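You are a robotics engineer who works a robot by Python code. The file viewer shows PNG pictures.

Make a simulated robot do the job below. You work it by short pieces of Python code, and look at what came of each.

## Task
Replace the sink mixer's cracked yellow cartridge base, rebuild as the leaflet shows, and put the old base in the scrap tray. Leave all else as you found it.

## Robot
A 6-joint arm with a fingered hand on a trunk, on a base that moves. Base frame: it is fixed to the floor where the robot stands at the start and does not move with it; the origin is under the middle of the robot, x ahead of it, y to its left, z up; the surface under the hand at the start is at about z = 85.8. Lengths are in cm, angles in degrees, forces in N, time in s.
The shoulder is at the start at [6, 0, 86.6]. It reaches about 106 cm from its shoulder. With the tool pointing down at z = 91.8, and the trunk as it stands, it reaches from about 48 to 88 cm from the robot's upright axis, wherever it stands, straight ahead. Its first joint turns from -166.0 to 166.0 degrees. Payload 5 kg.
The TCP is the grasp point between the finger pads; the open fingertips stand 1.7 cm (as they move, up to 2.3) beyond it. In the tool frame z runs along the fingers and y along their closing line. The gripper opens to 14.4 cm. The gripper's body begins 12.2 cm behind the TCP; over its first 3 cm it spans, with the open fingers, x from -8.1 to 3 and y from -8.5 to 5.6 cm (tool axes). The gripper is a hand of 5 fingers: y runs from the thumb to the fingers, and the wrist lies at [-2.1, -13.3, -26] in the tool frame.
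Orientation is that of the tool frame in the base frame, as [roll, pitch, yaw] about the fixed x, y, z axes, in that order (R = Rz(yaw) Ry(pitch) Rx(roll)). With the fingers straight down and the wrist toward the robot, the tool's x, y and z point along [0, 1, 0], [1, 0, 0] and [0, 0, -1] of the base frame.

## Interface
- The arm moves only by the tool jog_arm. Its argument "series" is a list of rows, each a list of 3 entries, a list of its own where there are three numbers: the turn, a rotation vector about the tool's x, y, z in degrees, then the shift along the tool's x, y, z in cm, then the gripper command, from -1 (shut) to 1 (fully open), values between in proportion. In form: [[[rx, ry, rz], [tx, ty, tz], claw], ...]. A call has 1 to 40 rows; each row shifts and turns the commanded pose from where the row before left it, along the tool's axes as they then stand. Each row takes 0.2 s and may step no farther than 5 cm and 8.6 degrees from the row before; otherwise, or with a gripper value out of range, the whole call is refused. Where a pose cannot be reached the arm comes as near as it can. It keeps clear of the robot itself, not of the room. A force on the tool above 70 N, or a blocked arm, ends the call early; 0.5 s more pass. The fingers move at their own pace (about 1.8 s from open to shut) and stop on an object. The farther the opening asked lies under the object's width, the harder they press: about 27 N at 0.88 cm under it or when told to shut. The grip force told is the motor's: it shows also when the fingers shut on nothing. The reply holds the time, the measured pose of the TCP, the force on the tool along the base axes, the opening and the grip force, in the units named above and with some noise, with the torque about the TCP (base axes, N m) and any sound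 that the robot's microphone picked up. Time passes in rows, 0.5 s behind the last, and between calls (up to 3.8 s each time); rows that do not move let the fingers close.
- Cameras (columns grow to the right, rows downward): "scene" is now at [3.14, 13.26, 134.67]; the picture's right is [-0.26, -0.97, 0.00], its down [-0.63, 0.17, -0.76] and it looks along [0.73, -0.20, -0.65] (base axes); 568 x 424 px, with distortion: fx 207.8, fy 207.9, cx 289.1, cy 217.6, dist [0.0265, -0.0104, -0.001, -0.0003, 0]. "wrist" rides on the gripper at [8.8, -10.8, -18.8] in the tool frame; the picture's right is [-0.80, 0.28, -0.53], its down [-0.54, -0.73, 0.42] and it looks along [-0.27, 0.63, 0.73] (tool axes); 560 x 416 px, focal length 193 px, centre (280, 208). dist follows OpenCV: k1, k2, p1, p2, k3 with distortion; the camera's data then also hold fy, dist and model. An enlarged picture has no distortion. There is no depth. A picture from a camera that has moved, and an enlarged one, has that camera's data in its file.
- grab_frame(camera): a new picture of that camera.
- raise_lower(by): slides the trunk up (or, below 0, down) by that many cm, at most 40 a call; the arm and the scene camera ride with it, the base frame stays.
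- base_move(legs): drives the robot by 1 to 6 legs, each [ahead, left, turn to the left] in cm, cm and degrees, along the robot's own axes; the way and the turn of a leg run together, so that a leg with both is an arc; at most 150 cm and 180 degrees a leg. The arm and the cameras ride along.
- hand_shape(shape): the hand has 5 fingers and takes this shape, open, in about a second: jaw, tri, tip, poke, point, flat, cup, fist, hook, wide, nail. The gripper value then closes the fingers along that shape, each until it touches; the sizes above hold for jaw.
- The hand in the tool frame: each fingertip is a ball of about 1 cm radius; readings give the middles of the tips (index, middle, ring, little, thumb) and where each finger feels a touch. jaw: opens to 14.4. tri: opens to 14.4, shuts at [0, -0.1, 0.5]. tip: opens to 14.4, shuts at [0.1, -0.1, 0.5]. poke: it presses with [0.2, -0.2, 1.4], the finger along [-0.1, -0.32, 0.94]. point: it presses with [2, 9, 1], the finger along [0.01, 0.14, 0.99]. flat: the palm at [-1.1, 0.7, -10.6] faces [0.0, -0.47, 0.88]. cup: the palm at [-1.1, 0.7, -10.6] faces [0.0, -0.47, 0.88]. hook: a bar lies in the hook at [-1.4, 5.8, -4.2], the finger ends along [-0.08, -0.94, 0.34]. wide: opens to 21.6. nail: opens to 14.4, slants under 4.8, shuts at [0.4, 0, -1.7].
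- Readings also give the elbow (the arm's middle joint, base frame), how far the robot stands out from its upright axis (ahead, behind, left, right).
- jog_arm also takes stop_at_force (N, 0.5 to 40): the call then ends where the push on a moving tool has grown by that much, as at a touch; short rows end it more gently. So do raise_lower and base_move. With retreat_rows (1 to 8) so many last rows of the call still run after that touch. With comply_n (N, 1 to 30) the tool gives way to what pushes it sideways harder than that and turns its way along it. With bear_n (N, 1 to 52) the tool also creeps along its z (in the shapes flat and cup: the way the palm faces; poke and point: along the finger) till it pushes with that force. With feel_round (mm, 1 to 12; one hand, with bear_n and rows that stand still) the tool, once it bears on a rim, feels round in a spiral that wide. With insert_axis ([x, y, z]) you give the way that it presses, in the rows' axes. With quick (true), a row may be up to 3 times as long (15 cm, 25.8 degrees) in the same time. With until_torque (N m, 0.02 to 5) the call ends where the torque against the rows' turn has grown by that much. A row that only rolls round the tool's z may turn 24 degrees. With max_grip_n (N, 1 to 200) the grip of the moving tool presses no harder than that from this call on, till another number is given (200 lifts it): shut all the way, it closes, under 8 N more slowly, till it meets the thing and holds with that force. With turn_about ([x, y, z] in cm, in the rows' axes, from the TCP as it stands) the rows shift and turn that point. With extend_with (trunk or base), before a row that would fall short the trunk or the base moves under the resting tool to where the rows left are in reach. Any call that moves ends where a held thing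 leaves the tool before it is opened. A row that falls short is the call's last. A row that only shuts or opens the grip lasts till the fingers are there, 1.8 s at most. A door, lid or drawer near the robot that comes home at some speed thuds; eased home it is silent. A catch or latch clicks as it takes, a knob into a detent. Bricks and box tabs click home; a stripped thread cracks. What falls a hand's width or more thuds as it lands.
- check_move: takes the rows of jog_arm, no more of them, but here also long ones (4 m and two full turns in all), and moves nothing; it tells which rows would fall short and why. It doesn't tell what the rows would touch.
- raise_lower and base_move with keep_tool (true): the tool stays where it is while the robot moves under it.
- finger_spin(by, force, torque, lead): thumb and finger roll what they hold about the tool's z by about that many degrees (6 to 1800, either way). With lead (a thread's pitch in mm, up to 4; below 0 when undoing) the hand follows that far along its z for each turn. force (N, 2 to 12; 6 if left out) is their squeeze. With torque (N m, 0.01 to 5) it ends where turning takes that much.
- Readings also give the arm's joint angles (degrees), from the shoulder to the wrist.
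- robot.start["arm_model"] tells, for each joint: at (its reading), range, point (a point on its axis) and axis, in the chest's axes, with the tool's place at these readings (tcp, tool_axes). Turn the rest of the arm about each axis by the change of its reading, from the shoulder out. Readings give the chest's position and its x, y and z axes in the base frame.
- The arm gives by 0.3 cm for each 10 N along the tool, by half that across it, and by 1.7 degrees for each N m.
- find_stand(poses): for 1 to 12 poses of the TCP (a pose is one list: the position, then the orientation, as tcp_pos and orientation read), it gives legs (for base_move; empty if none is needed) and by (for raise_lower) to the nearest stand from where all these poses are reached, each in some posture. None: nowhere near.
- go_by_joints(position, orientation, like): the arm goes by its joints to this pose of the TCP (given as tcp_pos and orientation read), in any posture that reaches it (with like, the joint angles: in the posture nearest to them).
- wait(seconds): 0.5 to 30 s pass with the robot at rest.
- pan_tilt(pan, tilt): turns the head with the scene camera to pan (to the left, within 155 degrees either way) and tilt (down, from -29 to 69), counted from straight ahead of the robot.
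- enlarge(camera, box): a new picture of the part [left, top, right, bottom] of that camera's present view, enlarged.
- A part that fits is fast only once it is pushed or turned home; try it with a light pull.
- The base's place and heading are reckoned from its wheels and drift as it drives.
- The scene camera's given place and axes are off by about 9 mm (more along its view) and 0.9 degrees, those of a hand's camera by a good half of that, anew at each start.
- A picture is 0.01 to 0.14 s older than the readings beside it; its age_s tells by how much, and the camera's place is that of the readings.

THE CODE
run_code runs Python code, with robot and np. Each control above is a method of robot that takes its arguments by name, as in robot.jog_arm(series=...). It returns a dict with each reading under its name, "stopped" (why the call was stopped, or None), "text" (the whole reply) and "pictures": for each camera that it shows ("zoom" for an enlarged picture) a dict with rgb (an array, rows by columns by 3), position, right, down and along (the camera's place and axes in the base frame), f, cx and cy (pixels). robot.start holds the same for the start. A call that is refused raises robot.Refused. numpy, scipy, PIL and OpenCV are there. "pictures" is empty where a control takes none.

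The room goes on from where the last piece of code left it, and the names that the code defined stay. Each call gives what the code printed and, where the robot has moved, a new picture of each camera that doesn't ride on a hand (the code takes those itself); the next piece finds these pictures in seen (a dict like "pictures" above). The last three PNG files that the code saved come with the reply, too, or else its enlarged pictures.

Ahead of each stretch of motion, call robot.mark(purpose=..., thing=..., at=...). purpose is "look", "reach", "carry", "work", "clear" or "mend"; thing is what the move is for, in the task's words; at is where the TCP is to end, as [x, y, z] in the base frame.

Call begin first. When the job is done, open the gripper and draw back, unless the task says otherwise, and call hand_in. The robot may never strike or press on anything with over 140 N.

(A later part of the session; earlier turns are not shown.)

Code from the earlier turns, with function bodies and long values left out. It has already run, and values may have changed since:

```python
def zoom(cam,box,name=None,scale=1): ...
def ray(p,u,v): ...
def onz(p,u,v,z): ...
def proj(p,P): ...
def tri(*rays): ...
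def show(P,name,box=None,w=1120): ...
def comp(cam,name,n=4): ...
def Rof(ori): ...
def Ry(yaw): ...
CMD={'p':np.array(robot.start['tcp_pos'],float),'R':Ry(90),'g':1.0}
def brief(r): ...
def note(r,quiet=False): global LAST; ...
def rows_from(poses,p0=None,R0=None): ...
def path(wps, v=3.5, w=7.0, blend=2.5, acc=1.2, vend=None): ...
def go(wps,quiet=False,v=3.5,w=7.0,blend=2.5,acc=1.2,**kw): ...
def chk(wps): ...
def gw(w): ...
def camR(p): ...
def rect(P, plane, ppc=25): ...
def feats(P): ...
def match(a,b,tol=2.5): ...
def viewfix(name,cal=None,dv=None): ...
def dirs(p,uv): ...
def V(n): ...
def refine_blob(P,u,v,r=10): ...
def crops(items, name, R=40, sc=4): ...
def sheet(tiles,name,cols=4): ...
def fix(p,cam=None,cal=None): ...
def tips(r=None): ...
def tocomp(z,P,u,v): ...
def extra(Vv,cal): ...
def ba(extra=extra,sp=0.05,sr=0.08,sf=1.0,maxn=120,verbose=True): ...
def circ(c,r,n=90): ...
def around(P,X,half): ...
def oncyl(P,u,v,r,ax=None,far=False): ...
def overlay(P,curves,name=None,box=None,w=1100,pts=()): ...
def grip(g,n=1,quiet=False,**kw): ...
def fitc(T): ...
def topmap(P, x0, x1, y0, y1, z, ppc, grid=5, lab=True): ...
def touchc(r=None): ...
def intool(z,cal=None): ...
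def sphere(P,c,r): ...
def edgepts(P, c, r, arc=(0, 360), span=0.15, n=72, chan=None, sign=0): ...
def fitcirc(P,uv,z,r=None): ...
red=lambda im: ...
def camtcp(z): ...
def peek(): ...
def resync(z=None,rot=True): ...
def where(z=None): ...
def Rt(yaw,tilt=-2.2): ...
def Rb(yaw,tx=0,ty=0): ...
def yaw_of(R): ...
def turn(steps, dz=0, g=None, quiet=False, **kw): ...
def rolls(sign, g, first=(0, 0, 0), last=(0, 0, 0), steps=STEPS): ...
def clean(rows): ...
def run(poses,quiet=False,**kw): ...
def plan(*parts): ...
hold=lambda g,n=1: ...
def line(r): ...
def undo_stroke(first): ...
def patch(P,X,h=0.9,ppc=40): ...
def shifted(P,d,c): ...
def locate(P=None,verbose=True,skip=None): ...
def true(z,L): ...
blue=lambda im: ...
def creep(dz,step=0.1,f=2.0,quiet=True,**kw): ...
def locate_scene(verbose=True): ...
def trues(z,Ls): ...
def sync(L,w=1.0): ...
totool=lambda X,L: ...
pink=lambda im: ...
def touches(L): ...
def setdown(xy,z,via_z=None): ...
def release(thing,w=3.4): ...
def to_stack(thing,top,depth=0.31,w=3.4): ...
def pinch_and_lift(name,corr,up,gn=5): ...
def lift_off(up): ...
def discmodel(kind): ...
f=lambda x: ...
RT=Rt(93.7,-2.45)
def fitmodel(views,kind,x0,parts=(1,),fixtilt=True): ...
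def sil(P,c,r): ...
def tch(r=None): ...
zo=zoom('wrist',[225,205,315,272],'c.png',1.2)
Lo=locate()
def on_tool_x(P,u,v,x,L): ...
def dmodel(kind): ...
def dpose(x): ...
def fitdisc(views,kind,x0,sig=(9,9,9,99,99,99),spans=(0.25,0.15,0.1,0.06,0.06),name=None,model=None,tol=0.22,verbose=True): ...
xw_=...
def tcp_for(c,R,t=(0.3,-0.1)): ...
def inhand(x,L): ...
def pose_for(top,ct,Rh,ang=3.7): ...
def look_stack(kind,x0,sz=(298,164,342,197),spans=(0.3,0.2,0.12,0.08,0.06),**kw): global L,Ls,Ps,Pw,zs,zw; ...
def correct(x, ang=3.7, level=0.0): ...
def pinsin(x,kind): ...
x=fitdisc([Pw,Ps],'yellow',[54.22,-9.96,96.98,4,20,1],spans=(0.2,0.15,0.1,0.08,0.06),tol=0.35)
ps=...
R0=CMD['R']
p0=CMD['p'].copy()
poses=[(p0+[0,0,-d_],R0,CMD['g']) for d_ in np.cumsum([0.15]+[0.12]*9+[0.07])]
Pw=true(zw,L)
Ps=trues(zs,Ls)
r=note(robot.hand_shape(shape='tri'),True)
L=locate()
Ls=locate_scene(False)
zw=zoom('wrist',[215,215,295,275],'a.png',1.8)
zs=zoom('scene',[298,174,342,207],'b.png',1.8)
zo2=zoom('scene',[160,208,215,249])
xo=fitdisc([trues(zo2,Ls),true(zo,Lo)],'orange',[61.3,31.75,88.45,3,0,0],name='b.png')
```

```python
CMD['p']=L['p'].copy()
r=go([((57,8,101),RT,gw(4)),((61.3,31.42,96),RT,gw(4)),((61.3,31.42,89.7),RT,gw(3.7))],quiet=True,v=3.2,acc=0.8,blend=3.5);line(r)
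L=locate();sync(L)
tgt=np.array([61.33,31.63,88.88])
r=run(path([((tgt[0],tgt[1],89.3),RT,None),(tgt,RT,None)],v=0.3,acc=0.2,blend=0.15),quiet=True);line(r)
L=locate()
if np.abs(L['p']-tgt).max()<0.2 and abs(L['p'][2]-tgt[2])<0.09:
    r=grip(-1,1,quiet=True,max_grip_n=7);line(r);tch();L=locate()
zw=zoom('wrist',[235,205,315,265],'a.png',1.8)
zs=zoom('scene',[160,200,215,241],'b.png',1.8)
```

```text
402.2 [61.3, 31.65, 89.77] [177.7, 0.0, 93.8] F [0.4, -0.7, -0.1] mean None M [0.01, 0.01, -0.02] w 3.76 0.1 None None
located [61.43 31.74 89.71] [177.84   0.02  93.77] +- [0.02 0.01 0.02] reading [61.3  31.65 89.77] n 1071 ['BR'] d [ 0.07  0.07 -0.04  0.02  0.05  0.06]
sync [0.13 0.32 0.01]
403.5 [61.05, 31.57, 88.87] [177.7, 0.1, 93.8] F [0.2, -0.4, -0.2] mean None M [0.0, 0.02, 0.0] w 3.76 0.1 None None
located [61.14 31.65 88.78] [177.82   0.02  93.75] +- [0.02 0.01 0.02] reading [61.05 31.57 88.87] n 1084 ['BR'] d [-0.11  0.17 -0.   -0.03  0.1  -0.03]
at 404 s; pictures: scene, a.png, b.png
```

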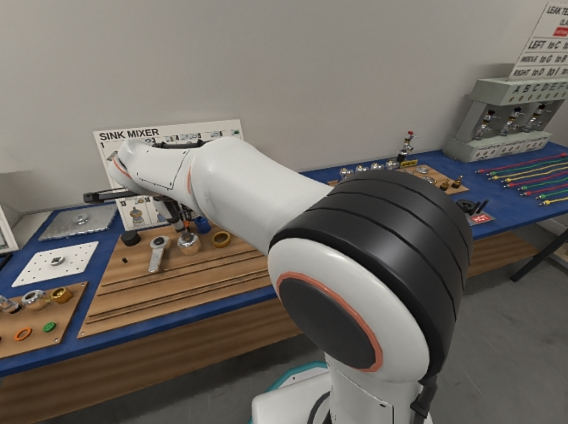

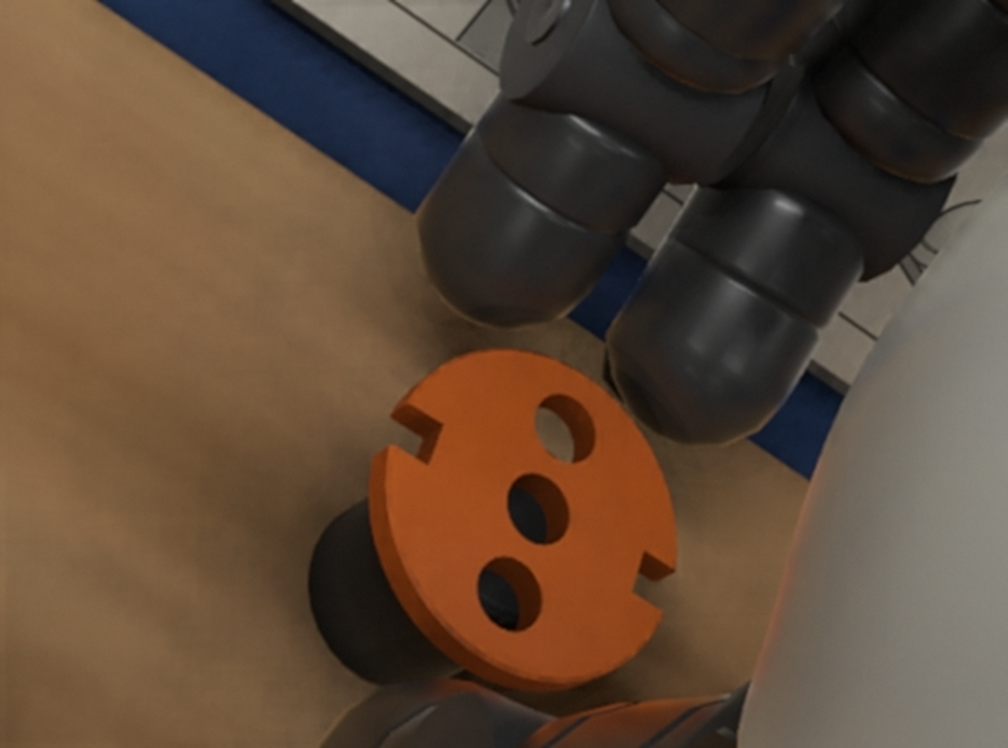

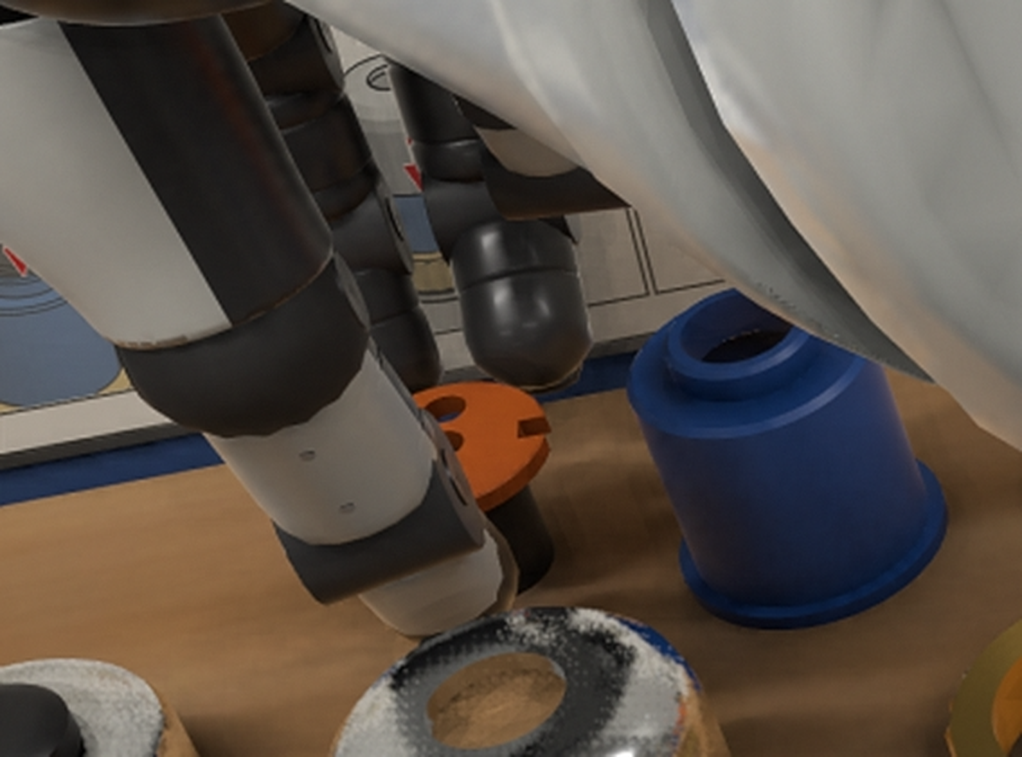

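```python
p0=CMD['p']+[0.11,-0.01,0.07]
r=run([(p0,RT,CMD['g']),(p0,RT,-1)],quiet=True,max_grip_n=7);line(r);tch()
L=locate();Ls=locate_scene(False)
zw=zoom('wrist',[235,205,315,265],'a.png',1.8)
zs=zoom('scene',[160,200,215,241],'b.png',1.8)
x=fitdisc([true(zw,L),trues(zs,Ls)],'orange',xo,name='c.png');ct,Rh=inhand(x,L)
```

```text
405.0 [61.16, 31.52, 89.06] [177.7, 0.1, 93.8] F [-0.4, 0.3, -0.6] mean None M [-0.05, 0.0, -0.03] w 2.8 5.6 None None
['fingertips: [[1.27, 2.31, 0.56], [-1.22, 2.35, 0.53], [-3.45, -1.07, -8.35], [-5.1, -1.06, -9.35], [0.05, -2.39, 0.38]]', 'touch: [[0.94, 1.58, 0.5], [-0.89, 1.67, 0.52], -, -, [0.1, -1.49, 0.39]]']
located [61.28 31.63 88.9 ] [177.86   0.02  93.79] +- [0.02 0.01 0.02] reading [61.16 31.52 89.06] n 1022 ['BR'] d [0.12 0.1  0.02 0.03 0.06 0.04]
orange [61.48 31.65 88.64  1.43 -0.53 -0.19] +- [0.01 0.   0.01 0.32 0.47 0.44] n [133, 54]
in tool: top centre [0.01 0.19 0.27] normal [ 0.01  0.03 -1.  ] hole line [-0.04  1.    0.03]
at 405 s; pictures: scene, a.png, b.png, c.png
```

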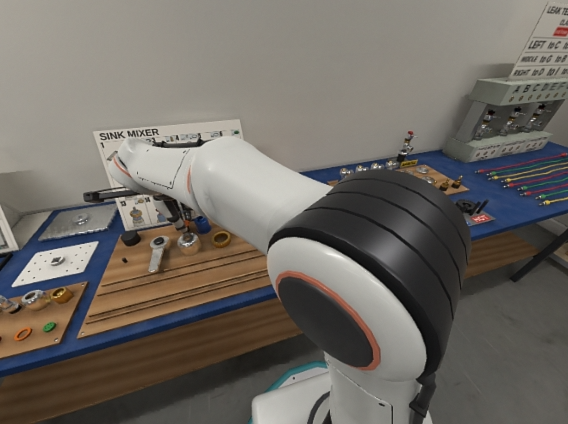

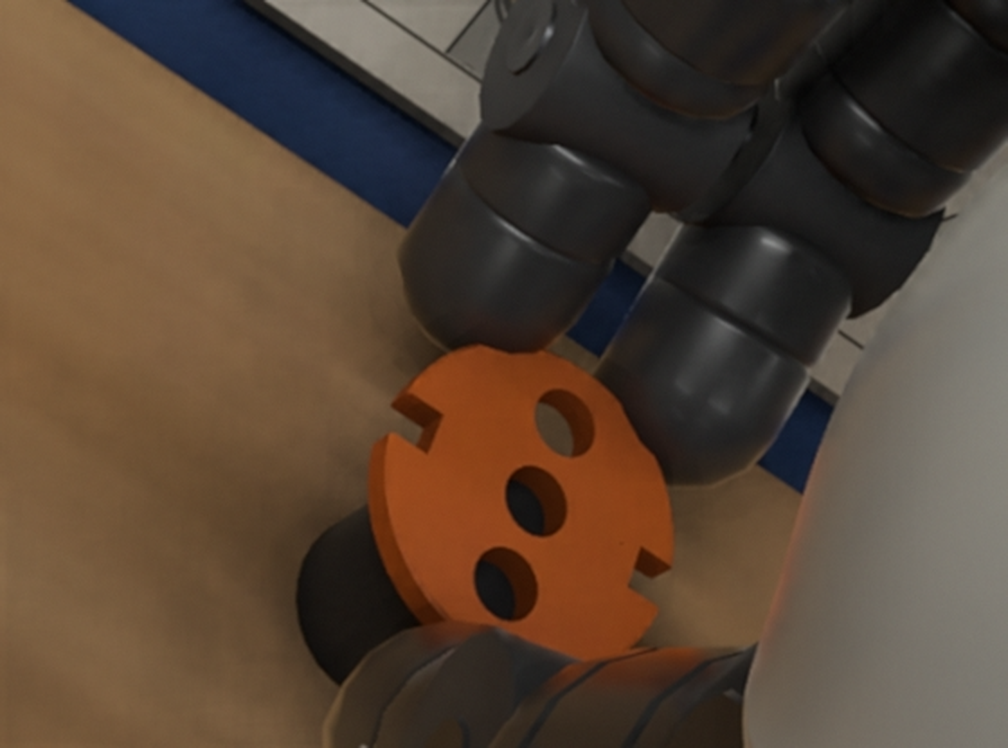

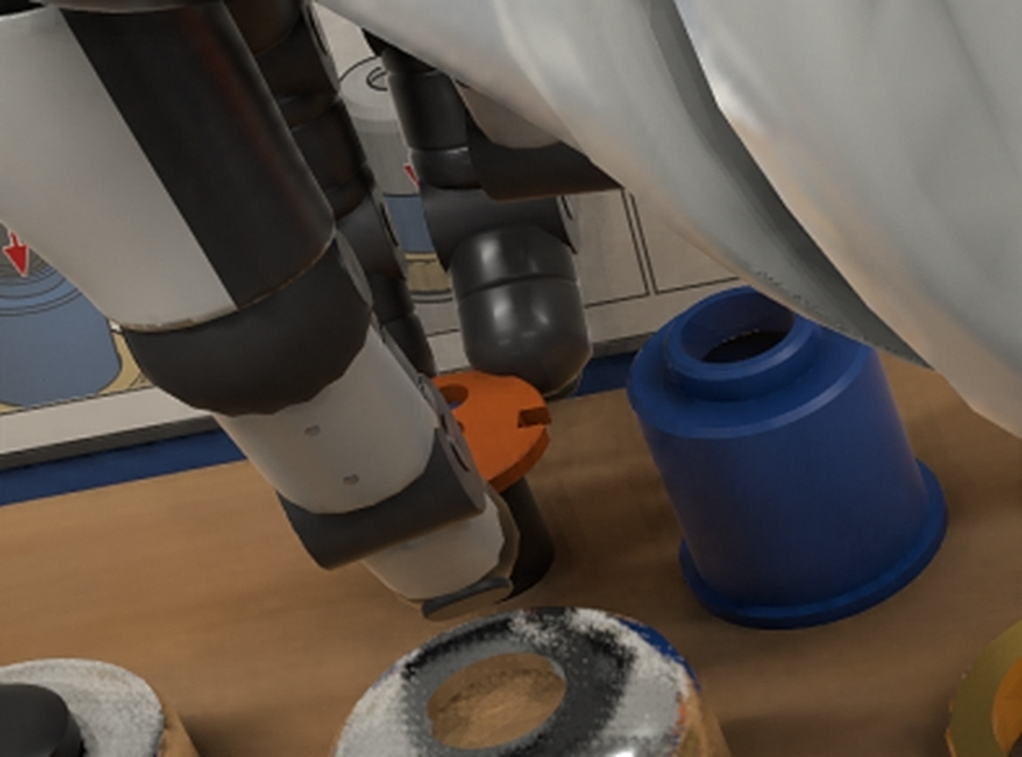

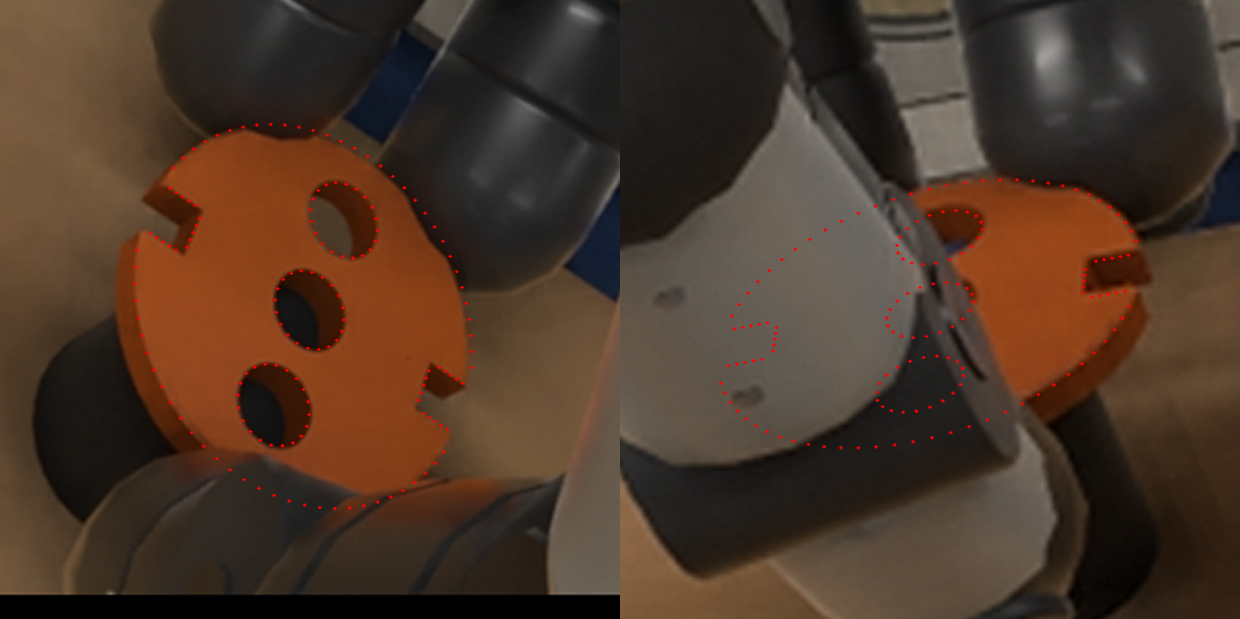

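```python
CMD['p']=L['p'].copy()
p1,R1=pose_for((54.235,-9.855,99.35),ct,Rh);print(p1,R1.as_euler('xyz',degrees=True))
robot.mark(purpose='carry',thing='orange seal',at=(p1+[0,0,-2.4]).tolist())
b=np.array([-0.03,0.27,0.02])
r=go([(CMD['p']+[0,0,7],None,None),((56,0,102.3),R1,None),(p1+b+[0,0,2.6],R1,None),(p1+b,R1,None)],quiet=True,v=3.0,acc=0.7,blend=2.6,max_grip_n=7);line(r);tch()
xh=look_stack('orange',None);pinsin(xh,'orange')
```

```text
[54.03 -9.89 99.61] [178.01  -0.52  96.06]
410.6 [53.96, -9.76, 99.72] [177.9, -0.5, 96.0] F [0.5, 0.2, 0.0] mean None M [0.0, -0.01, -0.02] w 2.54 6.8 None None
['fingertips: [[1.19, 2.27, 0.58], [-1.22, 2.35, 0.53], [-3.42, -0.57, -9.35], [-5.16, -0.84, -10.02], [0.05, -2.39, 0.38]]', 'touch: [[0.96, 1.62, 0.54], [-0.9, 1.42, 0.51], -, -, [0.11, -1.51, 0.46]]']
located [54.04 -9.84 99.66] [178.01  -0.55  95.9 ] +- [0.01 0.01 0.02] reading [53.96 -9.76 99.72] n 717 ['BR', 'FR', 'pBL', 'pFL', 'pFR', 'rF'] d [ 0.09 -0.09 -0.05  0.01 -0.01 -0.05]
orange [54.22 -9.85 99.35  3.61 -1.34 -0.63] +- [0.01 0.01 0.01 0.3  0.39 0.38] n [121, 86]
in tool: top centre [-0.03  0.17  0.32] normal [ 0.03  0.03 -1.  ] hole line [-0.04  1.    0.02]
L tip [ 0.02  1.48 -0.63] axis at top [0.03 1.46] at bottom [0.02 1.47]
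R tip [ 0.03 -1.44 -0.7 ] axis at top [ 0.03 -1.46] at bottom [ 0.03 -1.45]
at 411 s; pictures: scene, a.png, b.png, c.png
```

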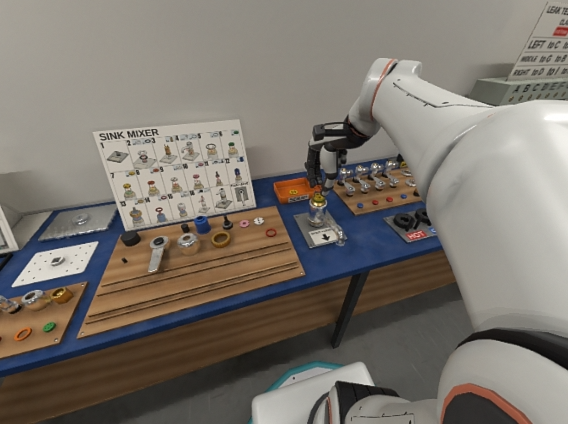

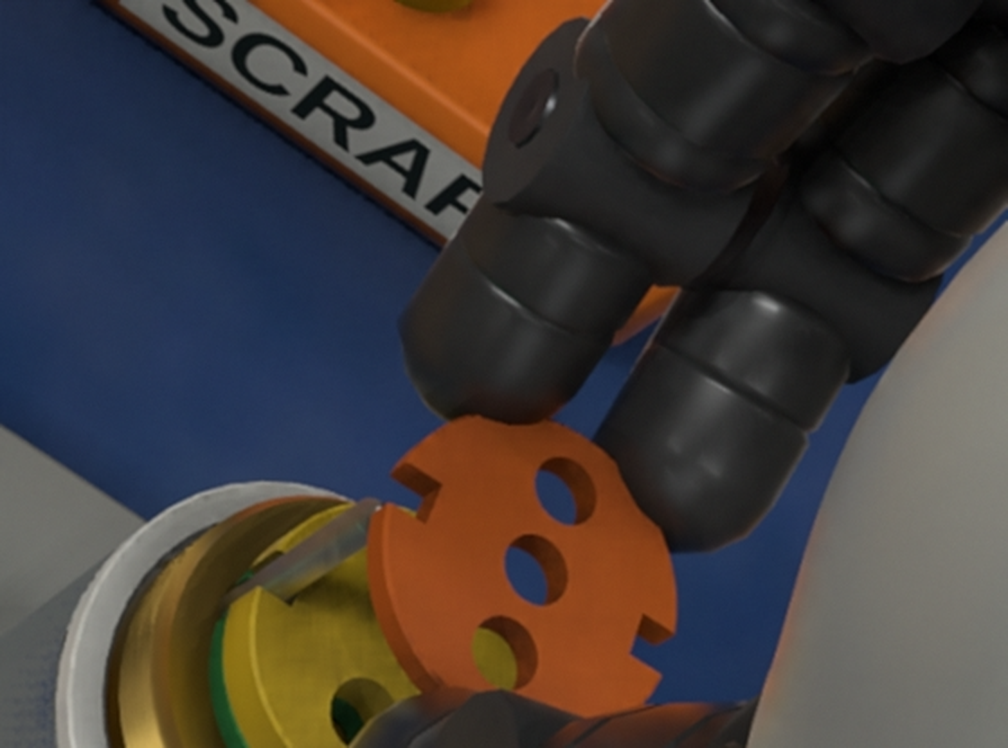

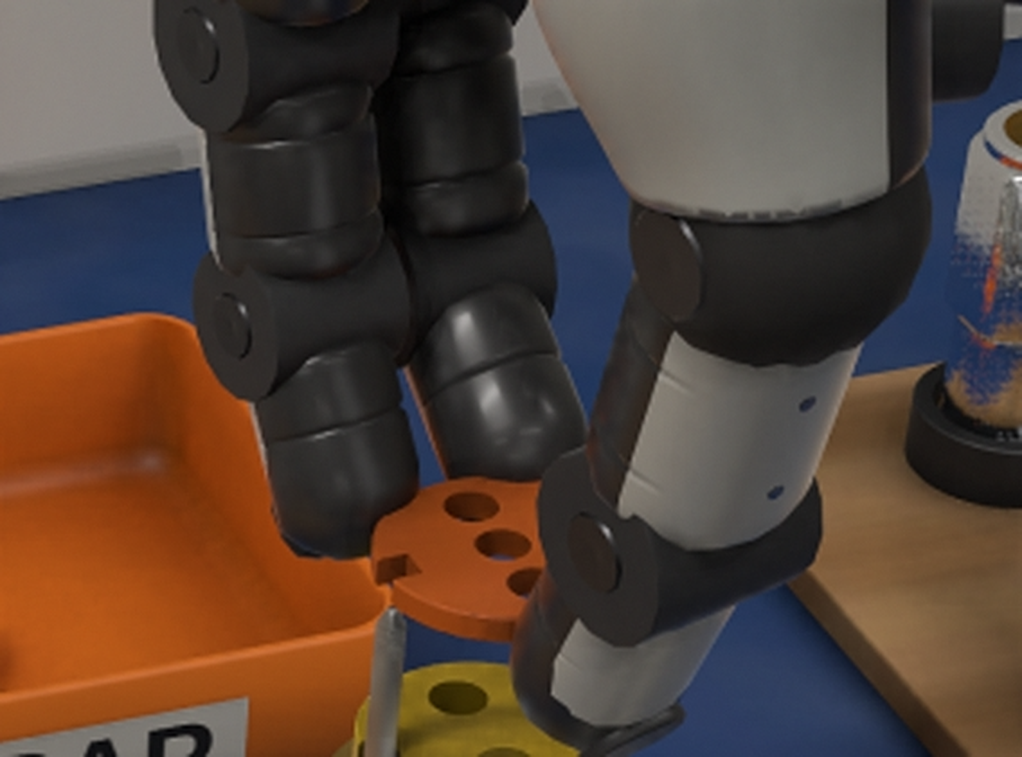

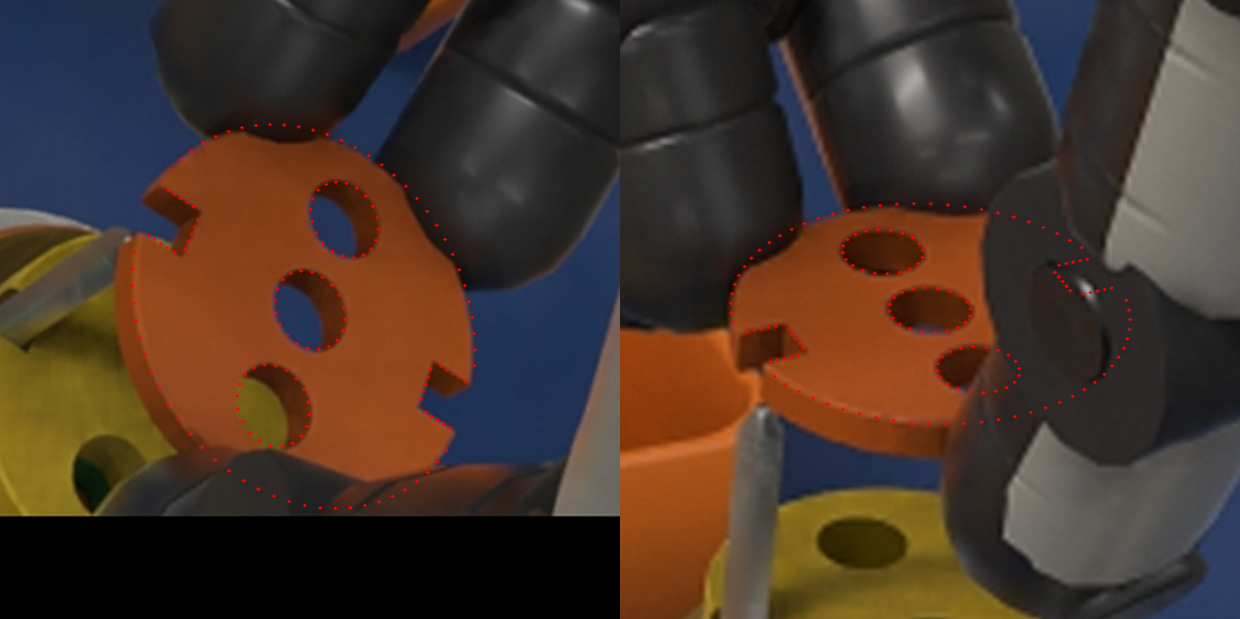

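```python
p0=CMD['p']+[0.02,0,0];R0=CMD['R']
poses=[(p0+[0,0,-d_],R0,-1) for d_ in np.cumsum([0.2,0.2,0.2,0.2,0.25,0.3,0.3,0.3,0.25,0.15,0.1])]
r=run(poses,quiet=True,stop_at_force=4,max_grip_n=7);line(r);tch()
ct,Rh=np.array([-0.03,0.17,0.32]),L['R'].inv()*dpose(xh)[1]
xh=look_stack('orange',None,sz=(298,174,342,207));pinsin(xh,'orange')
```

```text
413.1 [54.01, -9.83, 97.24] [177.9, -0.5, 96.0] F [-0.7, 0.4, 1.3] mean None M [0.0, 0.04, 0.0] w 2.51 6.9 None None
['fingertips: [[1.19, 2.27, 0.58], [-1.22, 2.35, 0.53], [-3.42, -0.57, -9.35], [-5.16, -0.84, -10.02], [0.05, -2.39, 0.38]]', 'touch: [[0.82, 1.45, 0.5], [-0.81, 1.51, 0.53], -, -, [0.16, -1.5, 0.45]]']
located [54.14 -9.82 97.14] [177.98  -0.56  95.9 ] +- [0.01 0.01 0.01] reading [54.01 -9.83 97.24] n 519 ['BR', 'FR', 'pBL', 'pFL', 'pFR', 'rF'] d [ 0.03 -0.06 -0.02  0.    0.05 -0.02]
orange [54.26 -9.83 96.88  3.2  -0.86 -0.82] +- [0.01 0.01 0.01 0.34 0.52 0.39] n [114, 79]
in tool: top centre [-0.03  0.11  0.27] normal [ 0.03  0.02 -1.  ] hole line [-0.05  1.    0.02]
L tip [-0.    1.42  1.83] axis at top [-0.03  1.45] at bottom [-0.03  1.46]
R tip [ 0.02 -1.5   1.78] axis at top [-0.   -1.47] at bottom [-0.01 -1.47]
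at 413 s; pictures: scene, a.png, b.png, c.png
```

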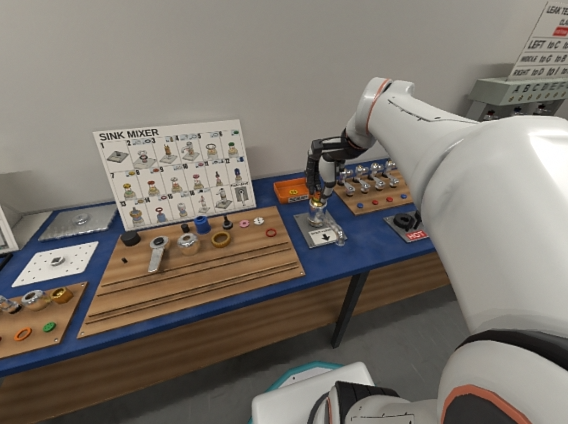

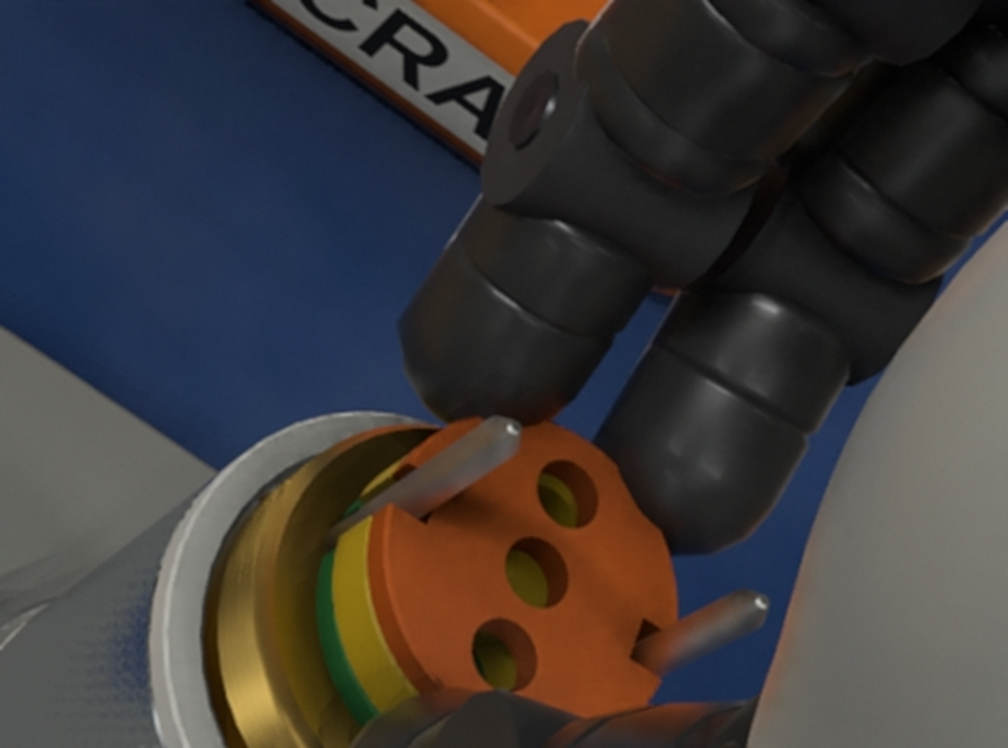

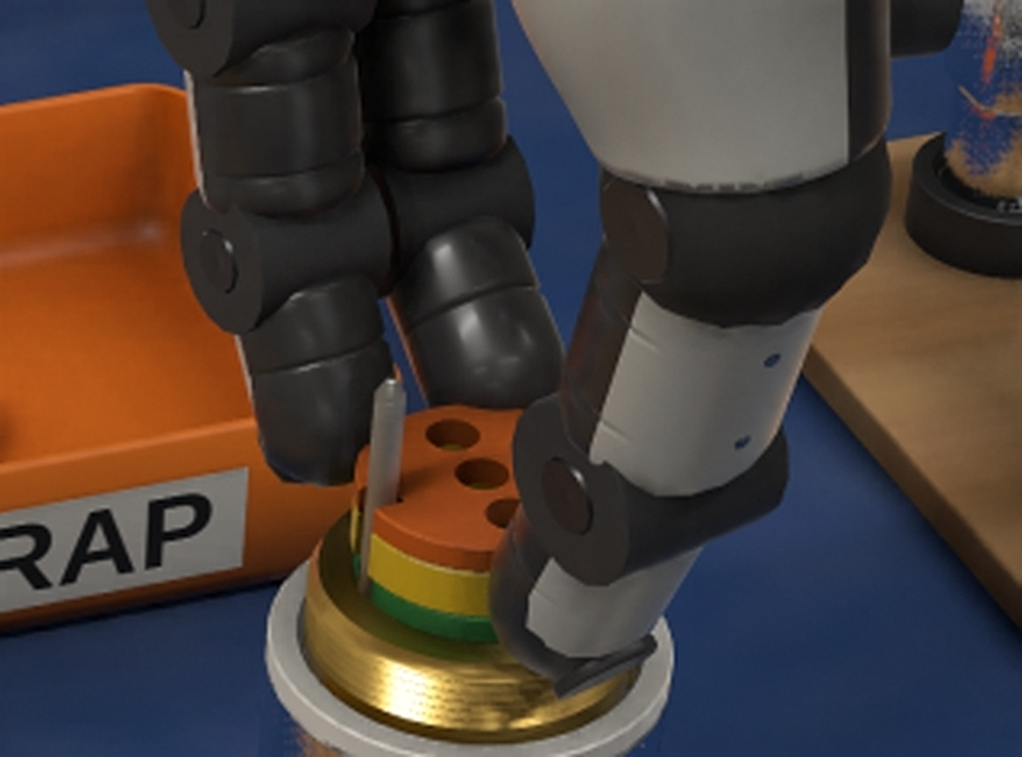

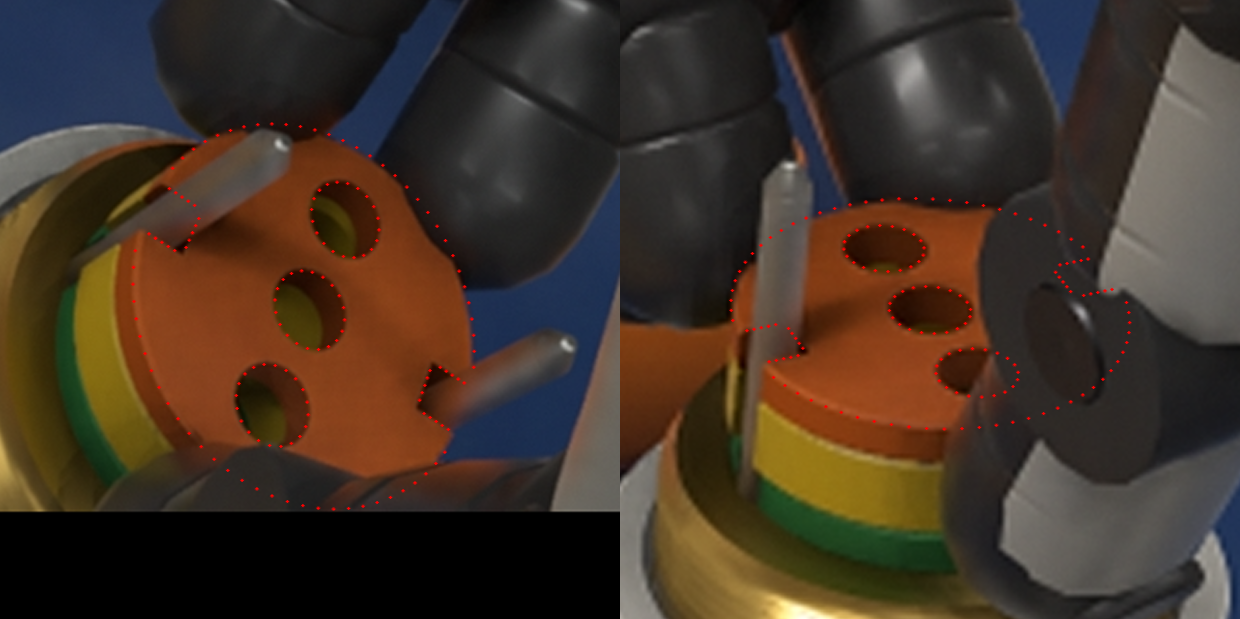

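```python
robot.mark(purpose='clear',thing='orange seal',at=[54.4,-8.5,102.3])
CMD['p']=L['p'].copy();p0=CMD['p'].copy()
ps=plan(hold(gw(3.6)),lambda:path([((p0[0],p0[1],100.3),None,gw(3.8)),((54.6,-8.3,102.3),Ry(93),gw(8))],v=1.5,acc=0.6,blend=0.8))
r=run(ps,quiet=True);line(r)
robot.mark(purpose='reach',thing='white disc',at=[59.49,8.3,85.15])
r=note(robot.hand_shape(shape='nail'),True);CMD['g']=1
L=locate();Ls=locate_scene(False)
zw=zoom('wrist',[215,220,295,280]);zs=zoom('scene',[298,174,342,207])
xor=fitdisc([true(zw,L),trues(zs,Ls)],'orange',[54.24,-9.85,96.8,3.7,0,0],name='c.png')
CMD['p']=L['p'].copy()
RW_=Ry(93.0);xy=tcp_for(xw_,RW_,(0.35,-0.1));print(xy)
b=np.array([0,-0.12])
ps=path([((58.5,5,98),RW_,gw(4.2)),((*(xy+b),91),RW_,gw(4.0)),((*(xy+b),85.9),RW_,gw(4.0))],v=2.0,acc=0.55,blend=2.5)
r=run(ps,quiet=True);line(r);tch()
L=locate()
zw=zoom('wrist',[225,195,315,262],'a.png',1.8)
zs=zoom('scene',[232,196,288,238],'b.png',1.8)
```

```text
416.0 [54.44, -8.22, 102.32] [-179.9, -0.2, 93.2] F [0.2, -0.6, -0.2] mean None M [0.03, 0.01, 0.01] w 7.68 0.0 None None
located [ 54.49  -8.32 102.29] [-179.87   -0.19   93.16] +- [0.02 0.01 0.02] reading [ 54.45  -8.25 102.31] n 615 ['BR', 'FR', 'pBL', 'pFL', 'pFR'] d [ 0.11 -0.18 -0.02 -0.12  0.02 -0.04]
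orange [54.26 -9.82 96.85  2.47 -0.09 -0.54] +- [0.01 0.01 0.01 0.22 0.31 0.27] n [144, 128]
[59.49  8.29]
443.0 [59.49, 8.47, 85.97] [-179.9, -0.2, 93.2] F [-1.4, 1.0, 0.4] mean None M [-0.03, -0.01, 0.01] w 4.09 0.0 None None
['fingertips: [[0.27, 3.04, -1.64], [-1.21, -0.43, -6.71], [-3.52, -0.9, -7.8], [-5.24, -1.13, -8.76], [0.2, -3.17, -1.7]]']
located [59.59  8.36 85.8 ] [-179.81   -0.16   93.2 ] +- [0.03 0.02 0.03] reading [59.49  8.47 85.97] n 419 [] d [ 0.04  0.02 -0.13 -0.09  0.11 -0.05]
at 443 s; pictures: scene, c.png, a.png, b.png
```

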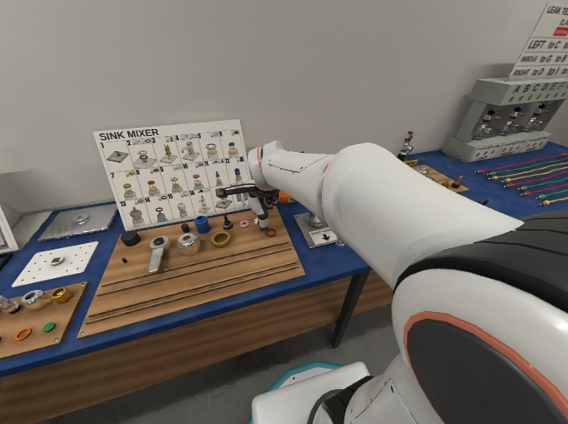

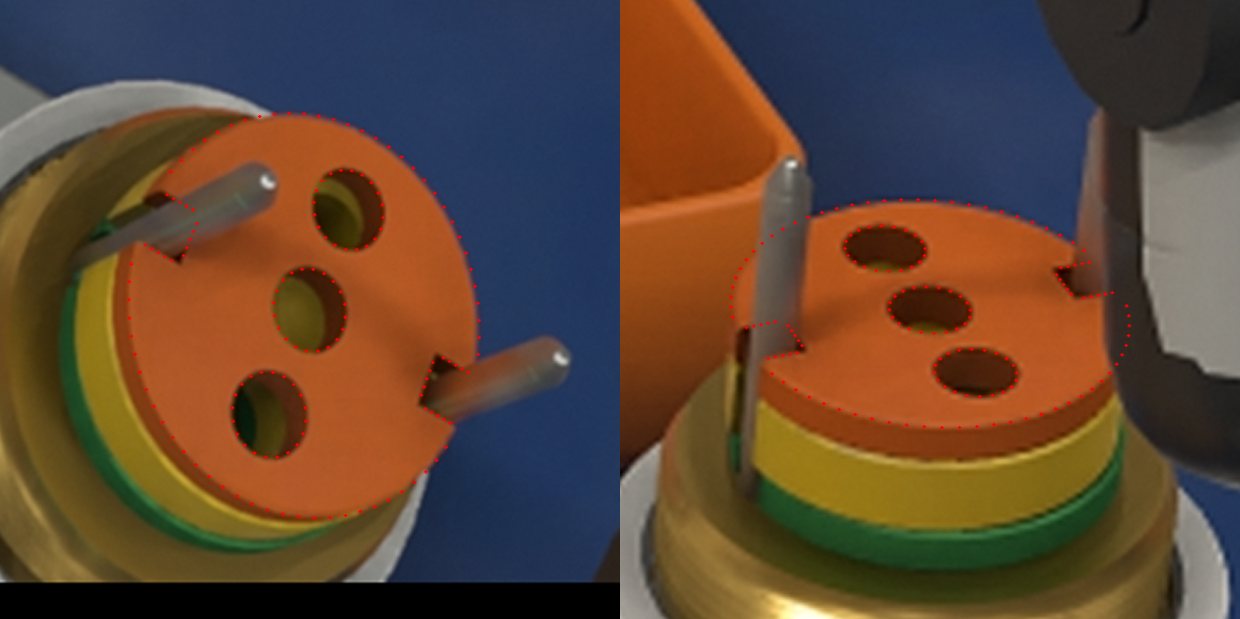

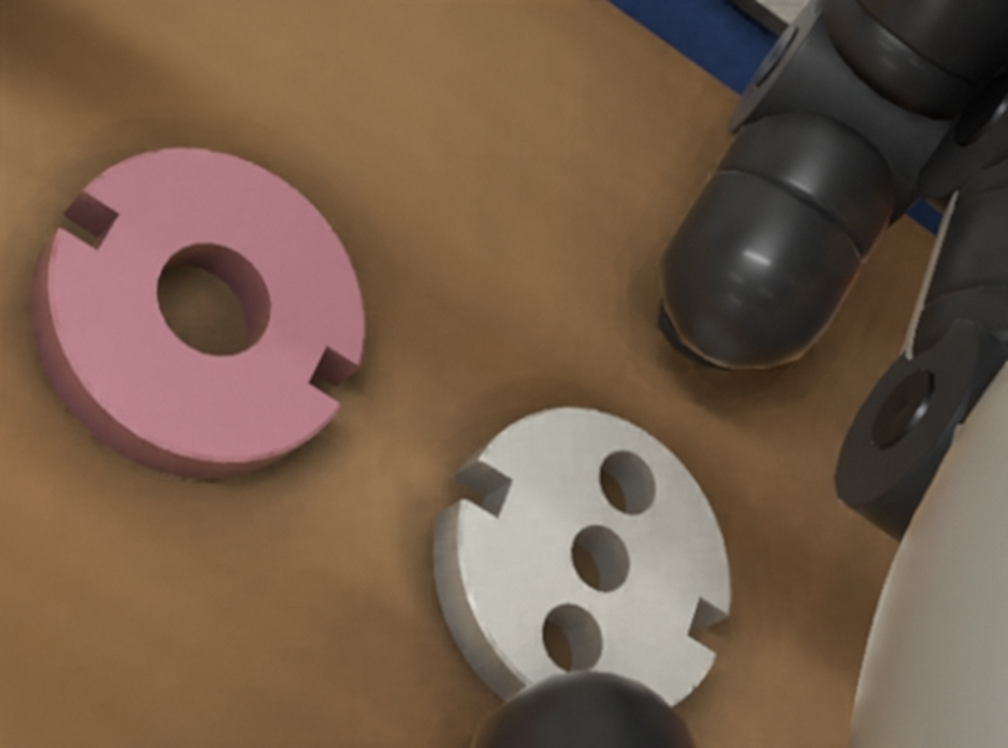

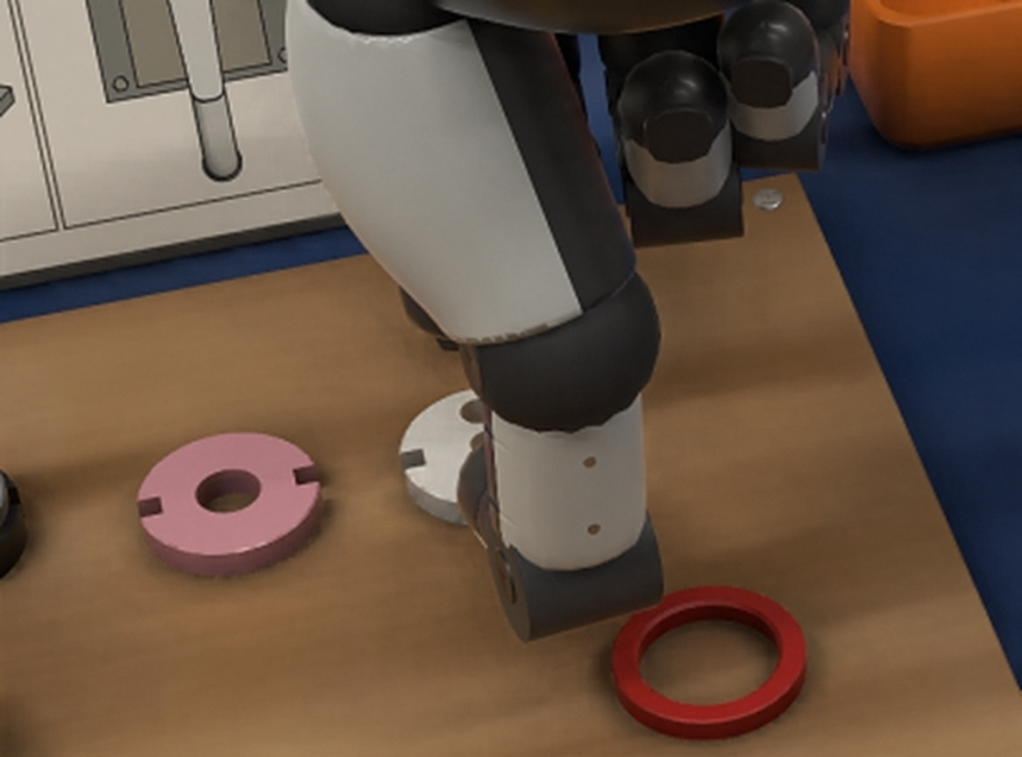

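```python
def nail_pick(kind,thing,xd,R,dest):
    xy=tcp_for(xd,R,(0.33,-0.12));d=np.r_[xy-L['p'][:2],0]*0.75
    p0=CMD['p'].copy();dz=85.35-L['p'][2]
    r=run([(p0+d*0.7+[0,0,dz*0.4],R,CMD['g']),(p0+d+[0,0,dz*0.8],R,CMD['g']),(p0+d+[0,0,dz],R,CMD['g'])],quiet=True);line(r)
    r=run([(CMD['p'].copy(),R,CMD['g'])]*4,quiet=True,bear_n=3);line(r);tch()
    r=run([(CMD['p'].copy(),R,-1)]*2,quiet=True,bear_n=3,max_grip_n=6);line(r);tch()
    L_=locate();CMD['p']=L_['p'].copy()
    robot.mark(purpose='carry',thing=thing,at=dest)
    p0=CMD['p'].copy()
    r=run([(p0+[0,0,d_],R,-1) for d_ in np.cumsum([0.4,0.7,0.8,0.6])],quiet=True,max_grip_n=6);line(r);tch()
RW_=Rt(93.0,-1.5)
nail_pick('white','white disc',xw_,RW_,[54.35,-10.3,96.5])
L=locate();Ls=locate_scene(False)
zw=zoom('wrist',[230,200,310,260],'a.png',1.8)
zs=zoom('scene',[236,198,281,232],'b.png',1.8)
x=fitdisc([true(zw,L),trues(zs,Ls)],'white',np.r_[L['p']+L['R'].apply([0.4,-0.1,-1.0]),3,0,0],name='c.png',spans=(0.35,0.25,0.15,0.1,0.06,0.06));ct,Rh=inhand(x,L)
```

```text
443.7 [59.51, 8.33, 85.59] [178.5, -0.1, 93.3] F [-0.5, 1.0, -0.2] mean None M [0.03, 0.0, -0.01] w 4.09 0.1 None None
444.7 [59.38, 8.35, 85.13] [178.6, -0.1, 93.2] F [-0.2, 0.5, 3.4] mean [-0.39, 0.14, 0.96] M [-0.01, 0.05, -0.03] w 4.06 0.0 None None
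['fingertips: [[0.27, 3.04, -1.64], [-1.21, -0.43, -6.71], [-3.52, -0.9, -7.8], [-5.24, -1.13, -8.76], [0.32, -3.13, -1.78]]', 'touch: [[0.79, 2.52, -0.47], -, -, -, [0.06, -3.01, -0.72]]']
445.6 [59.55, 8.26, 85.22] [178.5, -0.2, 93.3] F [0.1, 0.4, 3.7] mean [0.35, -0.4, 3.18] M [0.04, -0.04, 0.03] w 2.89 5.4 None None
['fingertips: [[0.32, 2.27, -1.61], [-1.21, -0.55, -6.71], [-3.52, -0.9, -7.8], [-5.24, -1.13, -8.76], [0.28, -2.56, -1.75]]', 'touch: [[0.66, 1.64, -0.77], -, -, -, [0.29, -2.1, -0.99]]']
located [59.57  8.3  85.1 ] [178.6   -0.12  93.17] +- [0.03 0.02 0.03] reading [59.55  8.26 85.22] n 444 [] d [ 0.11  0.06 -0.12 -0.03  0.08 -0.07]
446.8 [59.38, 8.35, 87.55] [178.5, -0.1, 93.3] F [-0.5, -0.1, -0.3] mean None M [-0.02, 0.02, -0.02] w 2.4 2.9 None None
['fingertips: [[0.43, 2.08, -1.62], [-1.23, -0.54, -7.68], [-3.5, -0.8, -8.72], [-5.25, -0.97, -9.44], [0.4, -2.54, -1.79]]', 'touch: [[0.34, 1.52, -0.64], -, -, -, [0.41, -1.74, -0.74]]']
located [59.54  8.31 87.42] [178.61  -0.08  93.2 ] +- [0.03 0.02 0.03] reading [59.38  8.35 87.55] n 544 [] d [-0.1  -0.01 -0.09  0.05  0.08 -0.02]
white [59.33  8.77 88.49  2.   -0.54  1.7 ] +- [0.01 0.01 0.01 0.33 0.43 0.51] n [117, 62]
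in tool: top centre [ 0.48 -0.16 -1.07] normal [ 0.01  0.05 -1.  ] hole line [-0.02  1.    0.05]
at 447 s; pictures: scene, a.png, b.png, c.png
```

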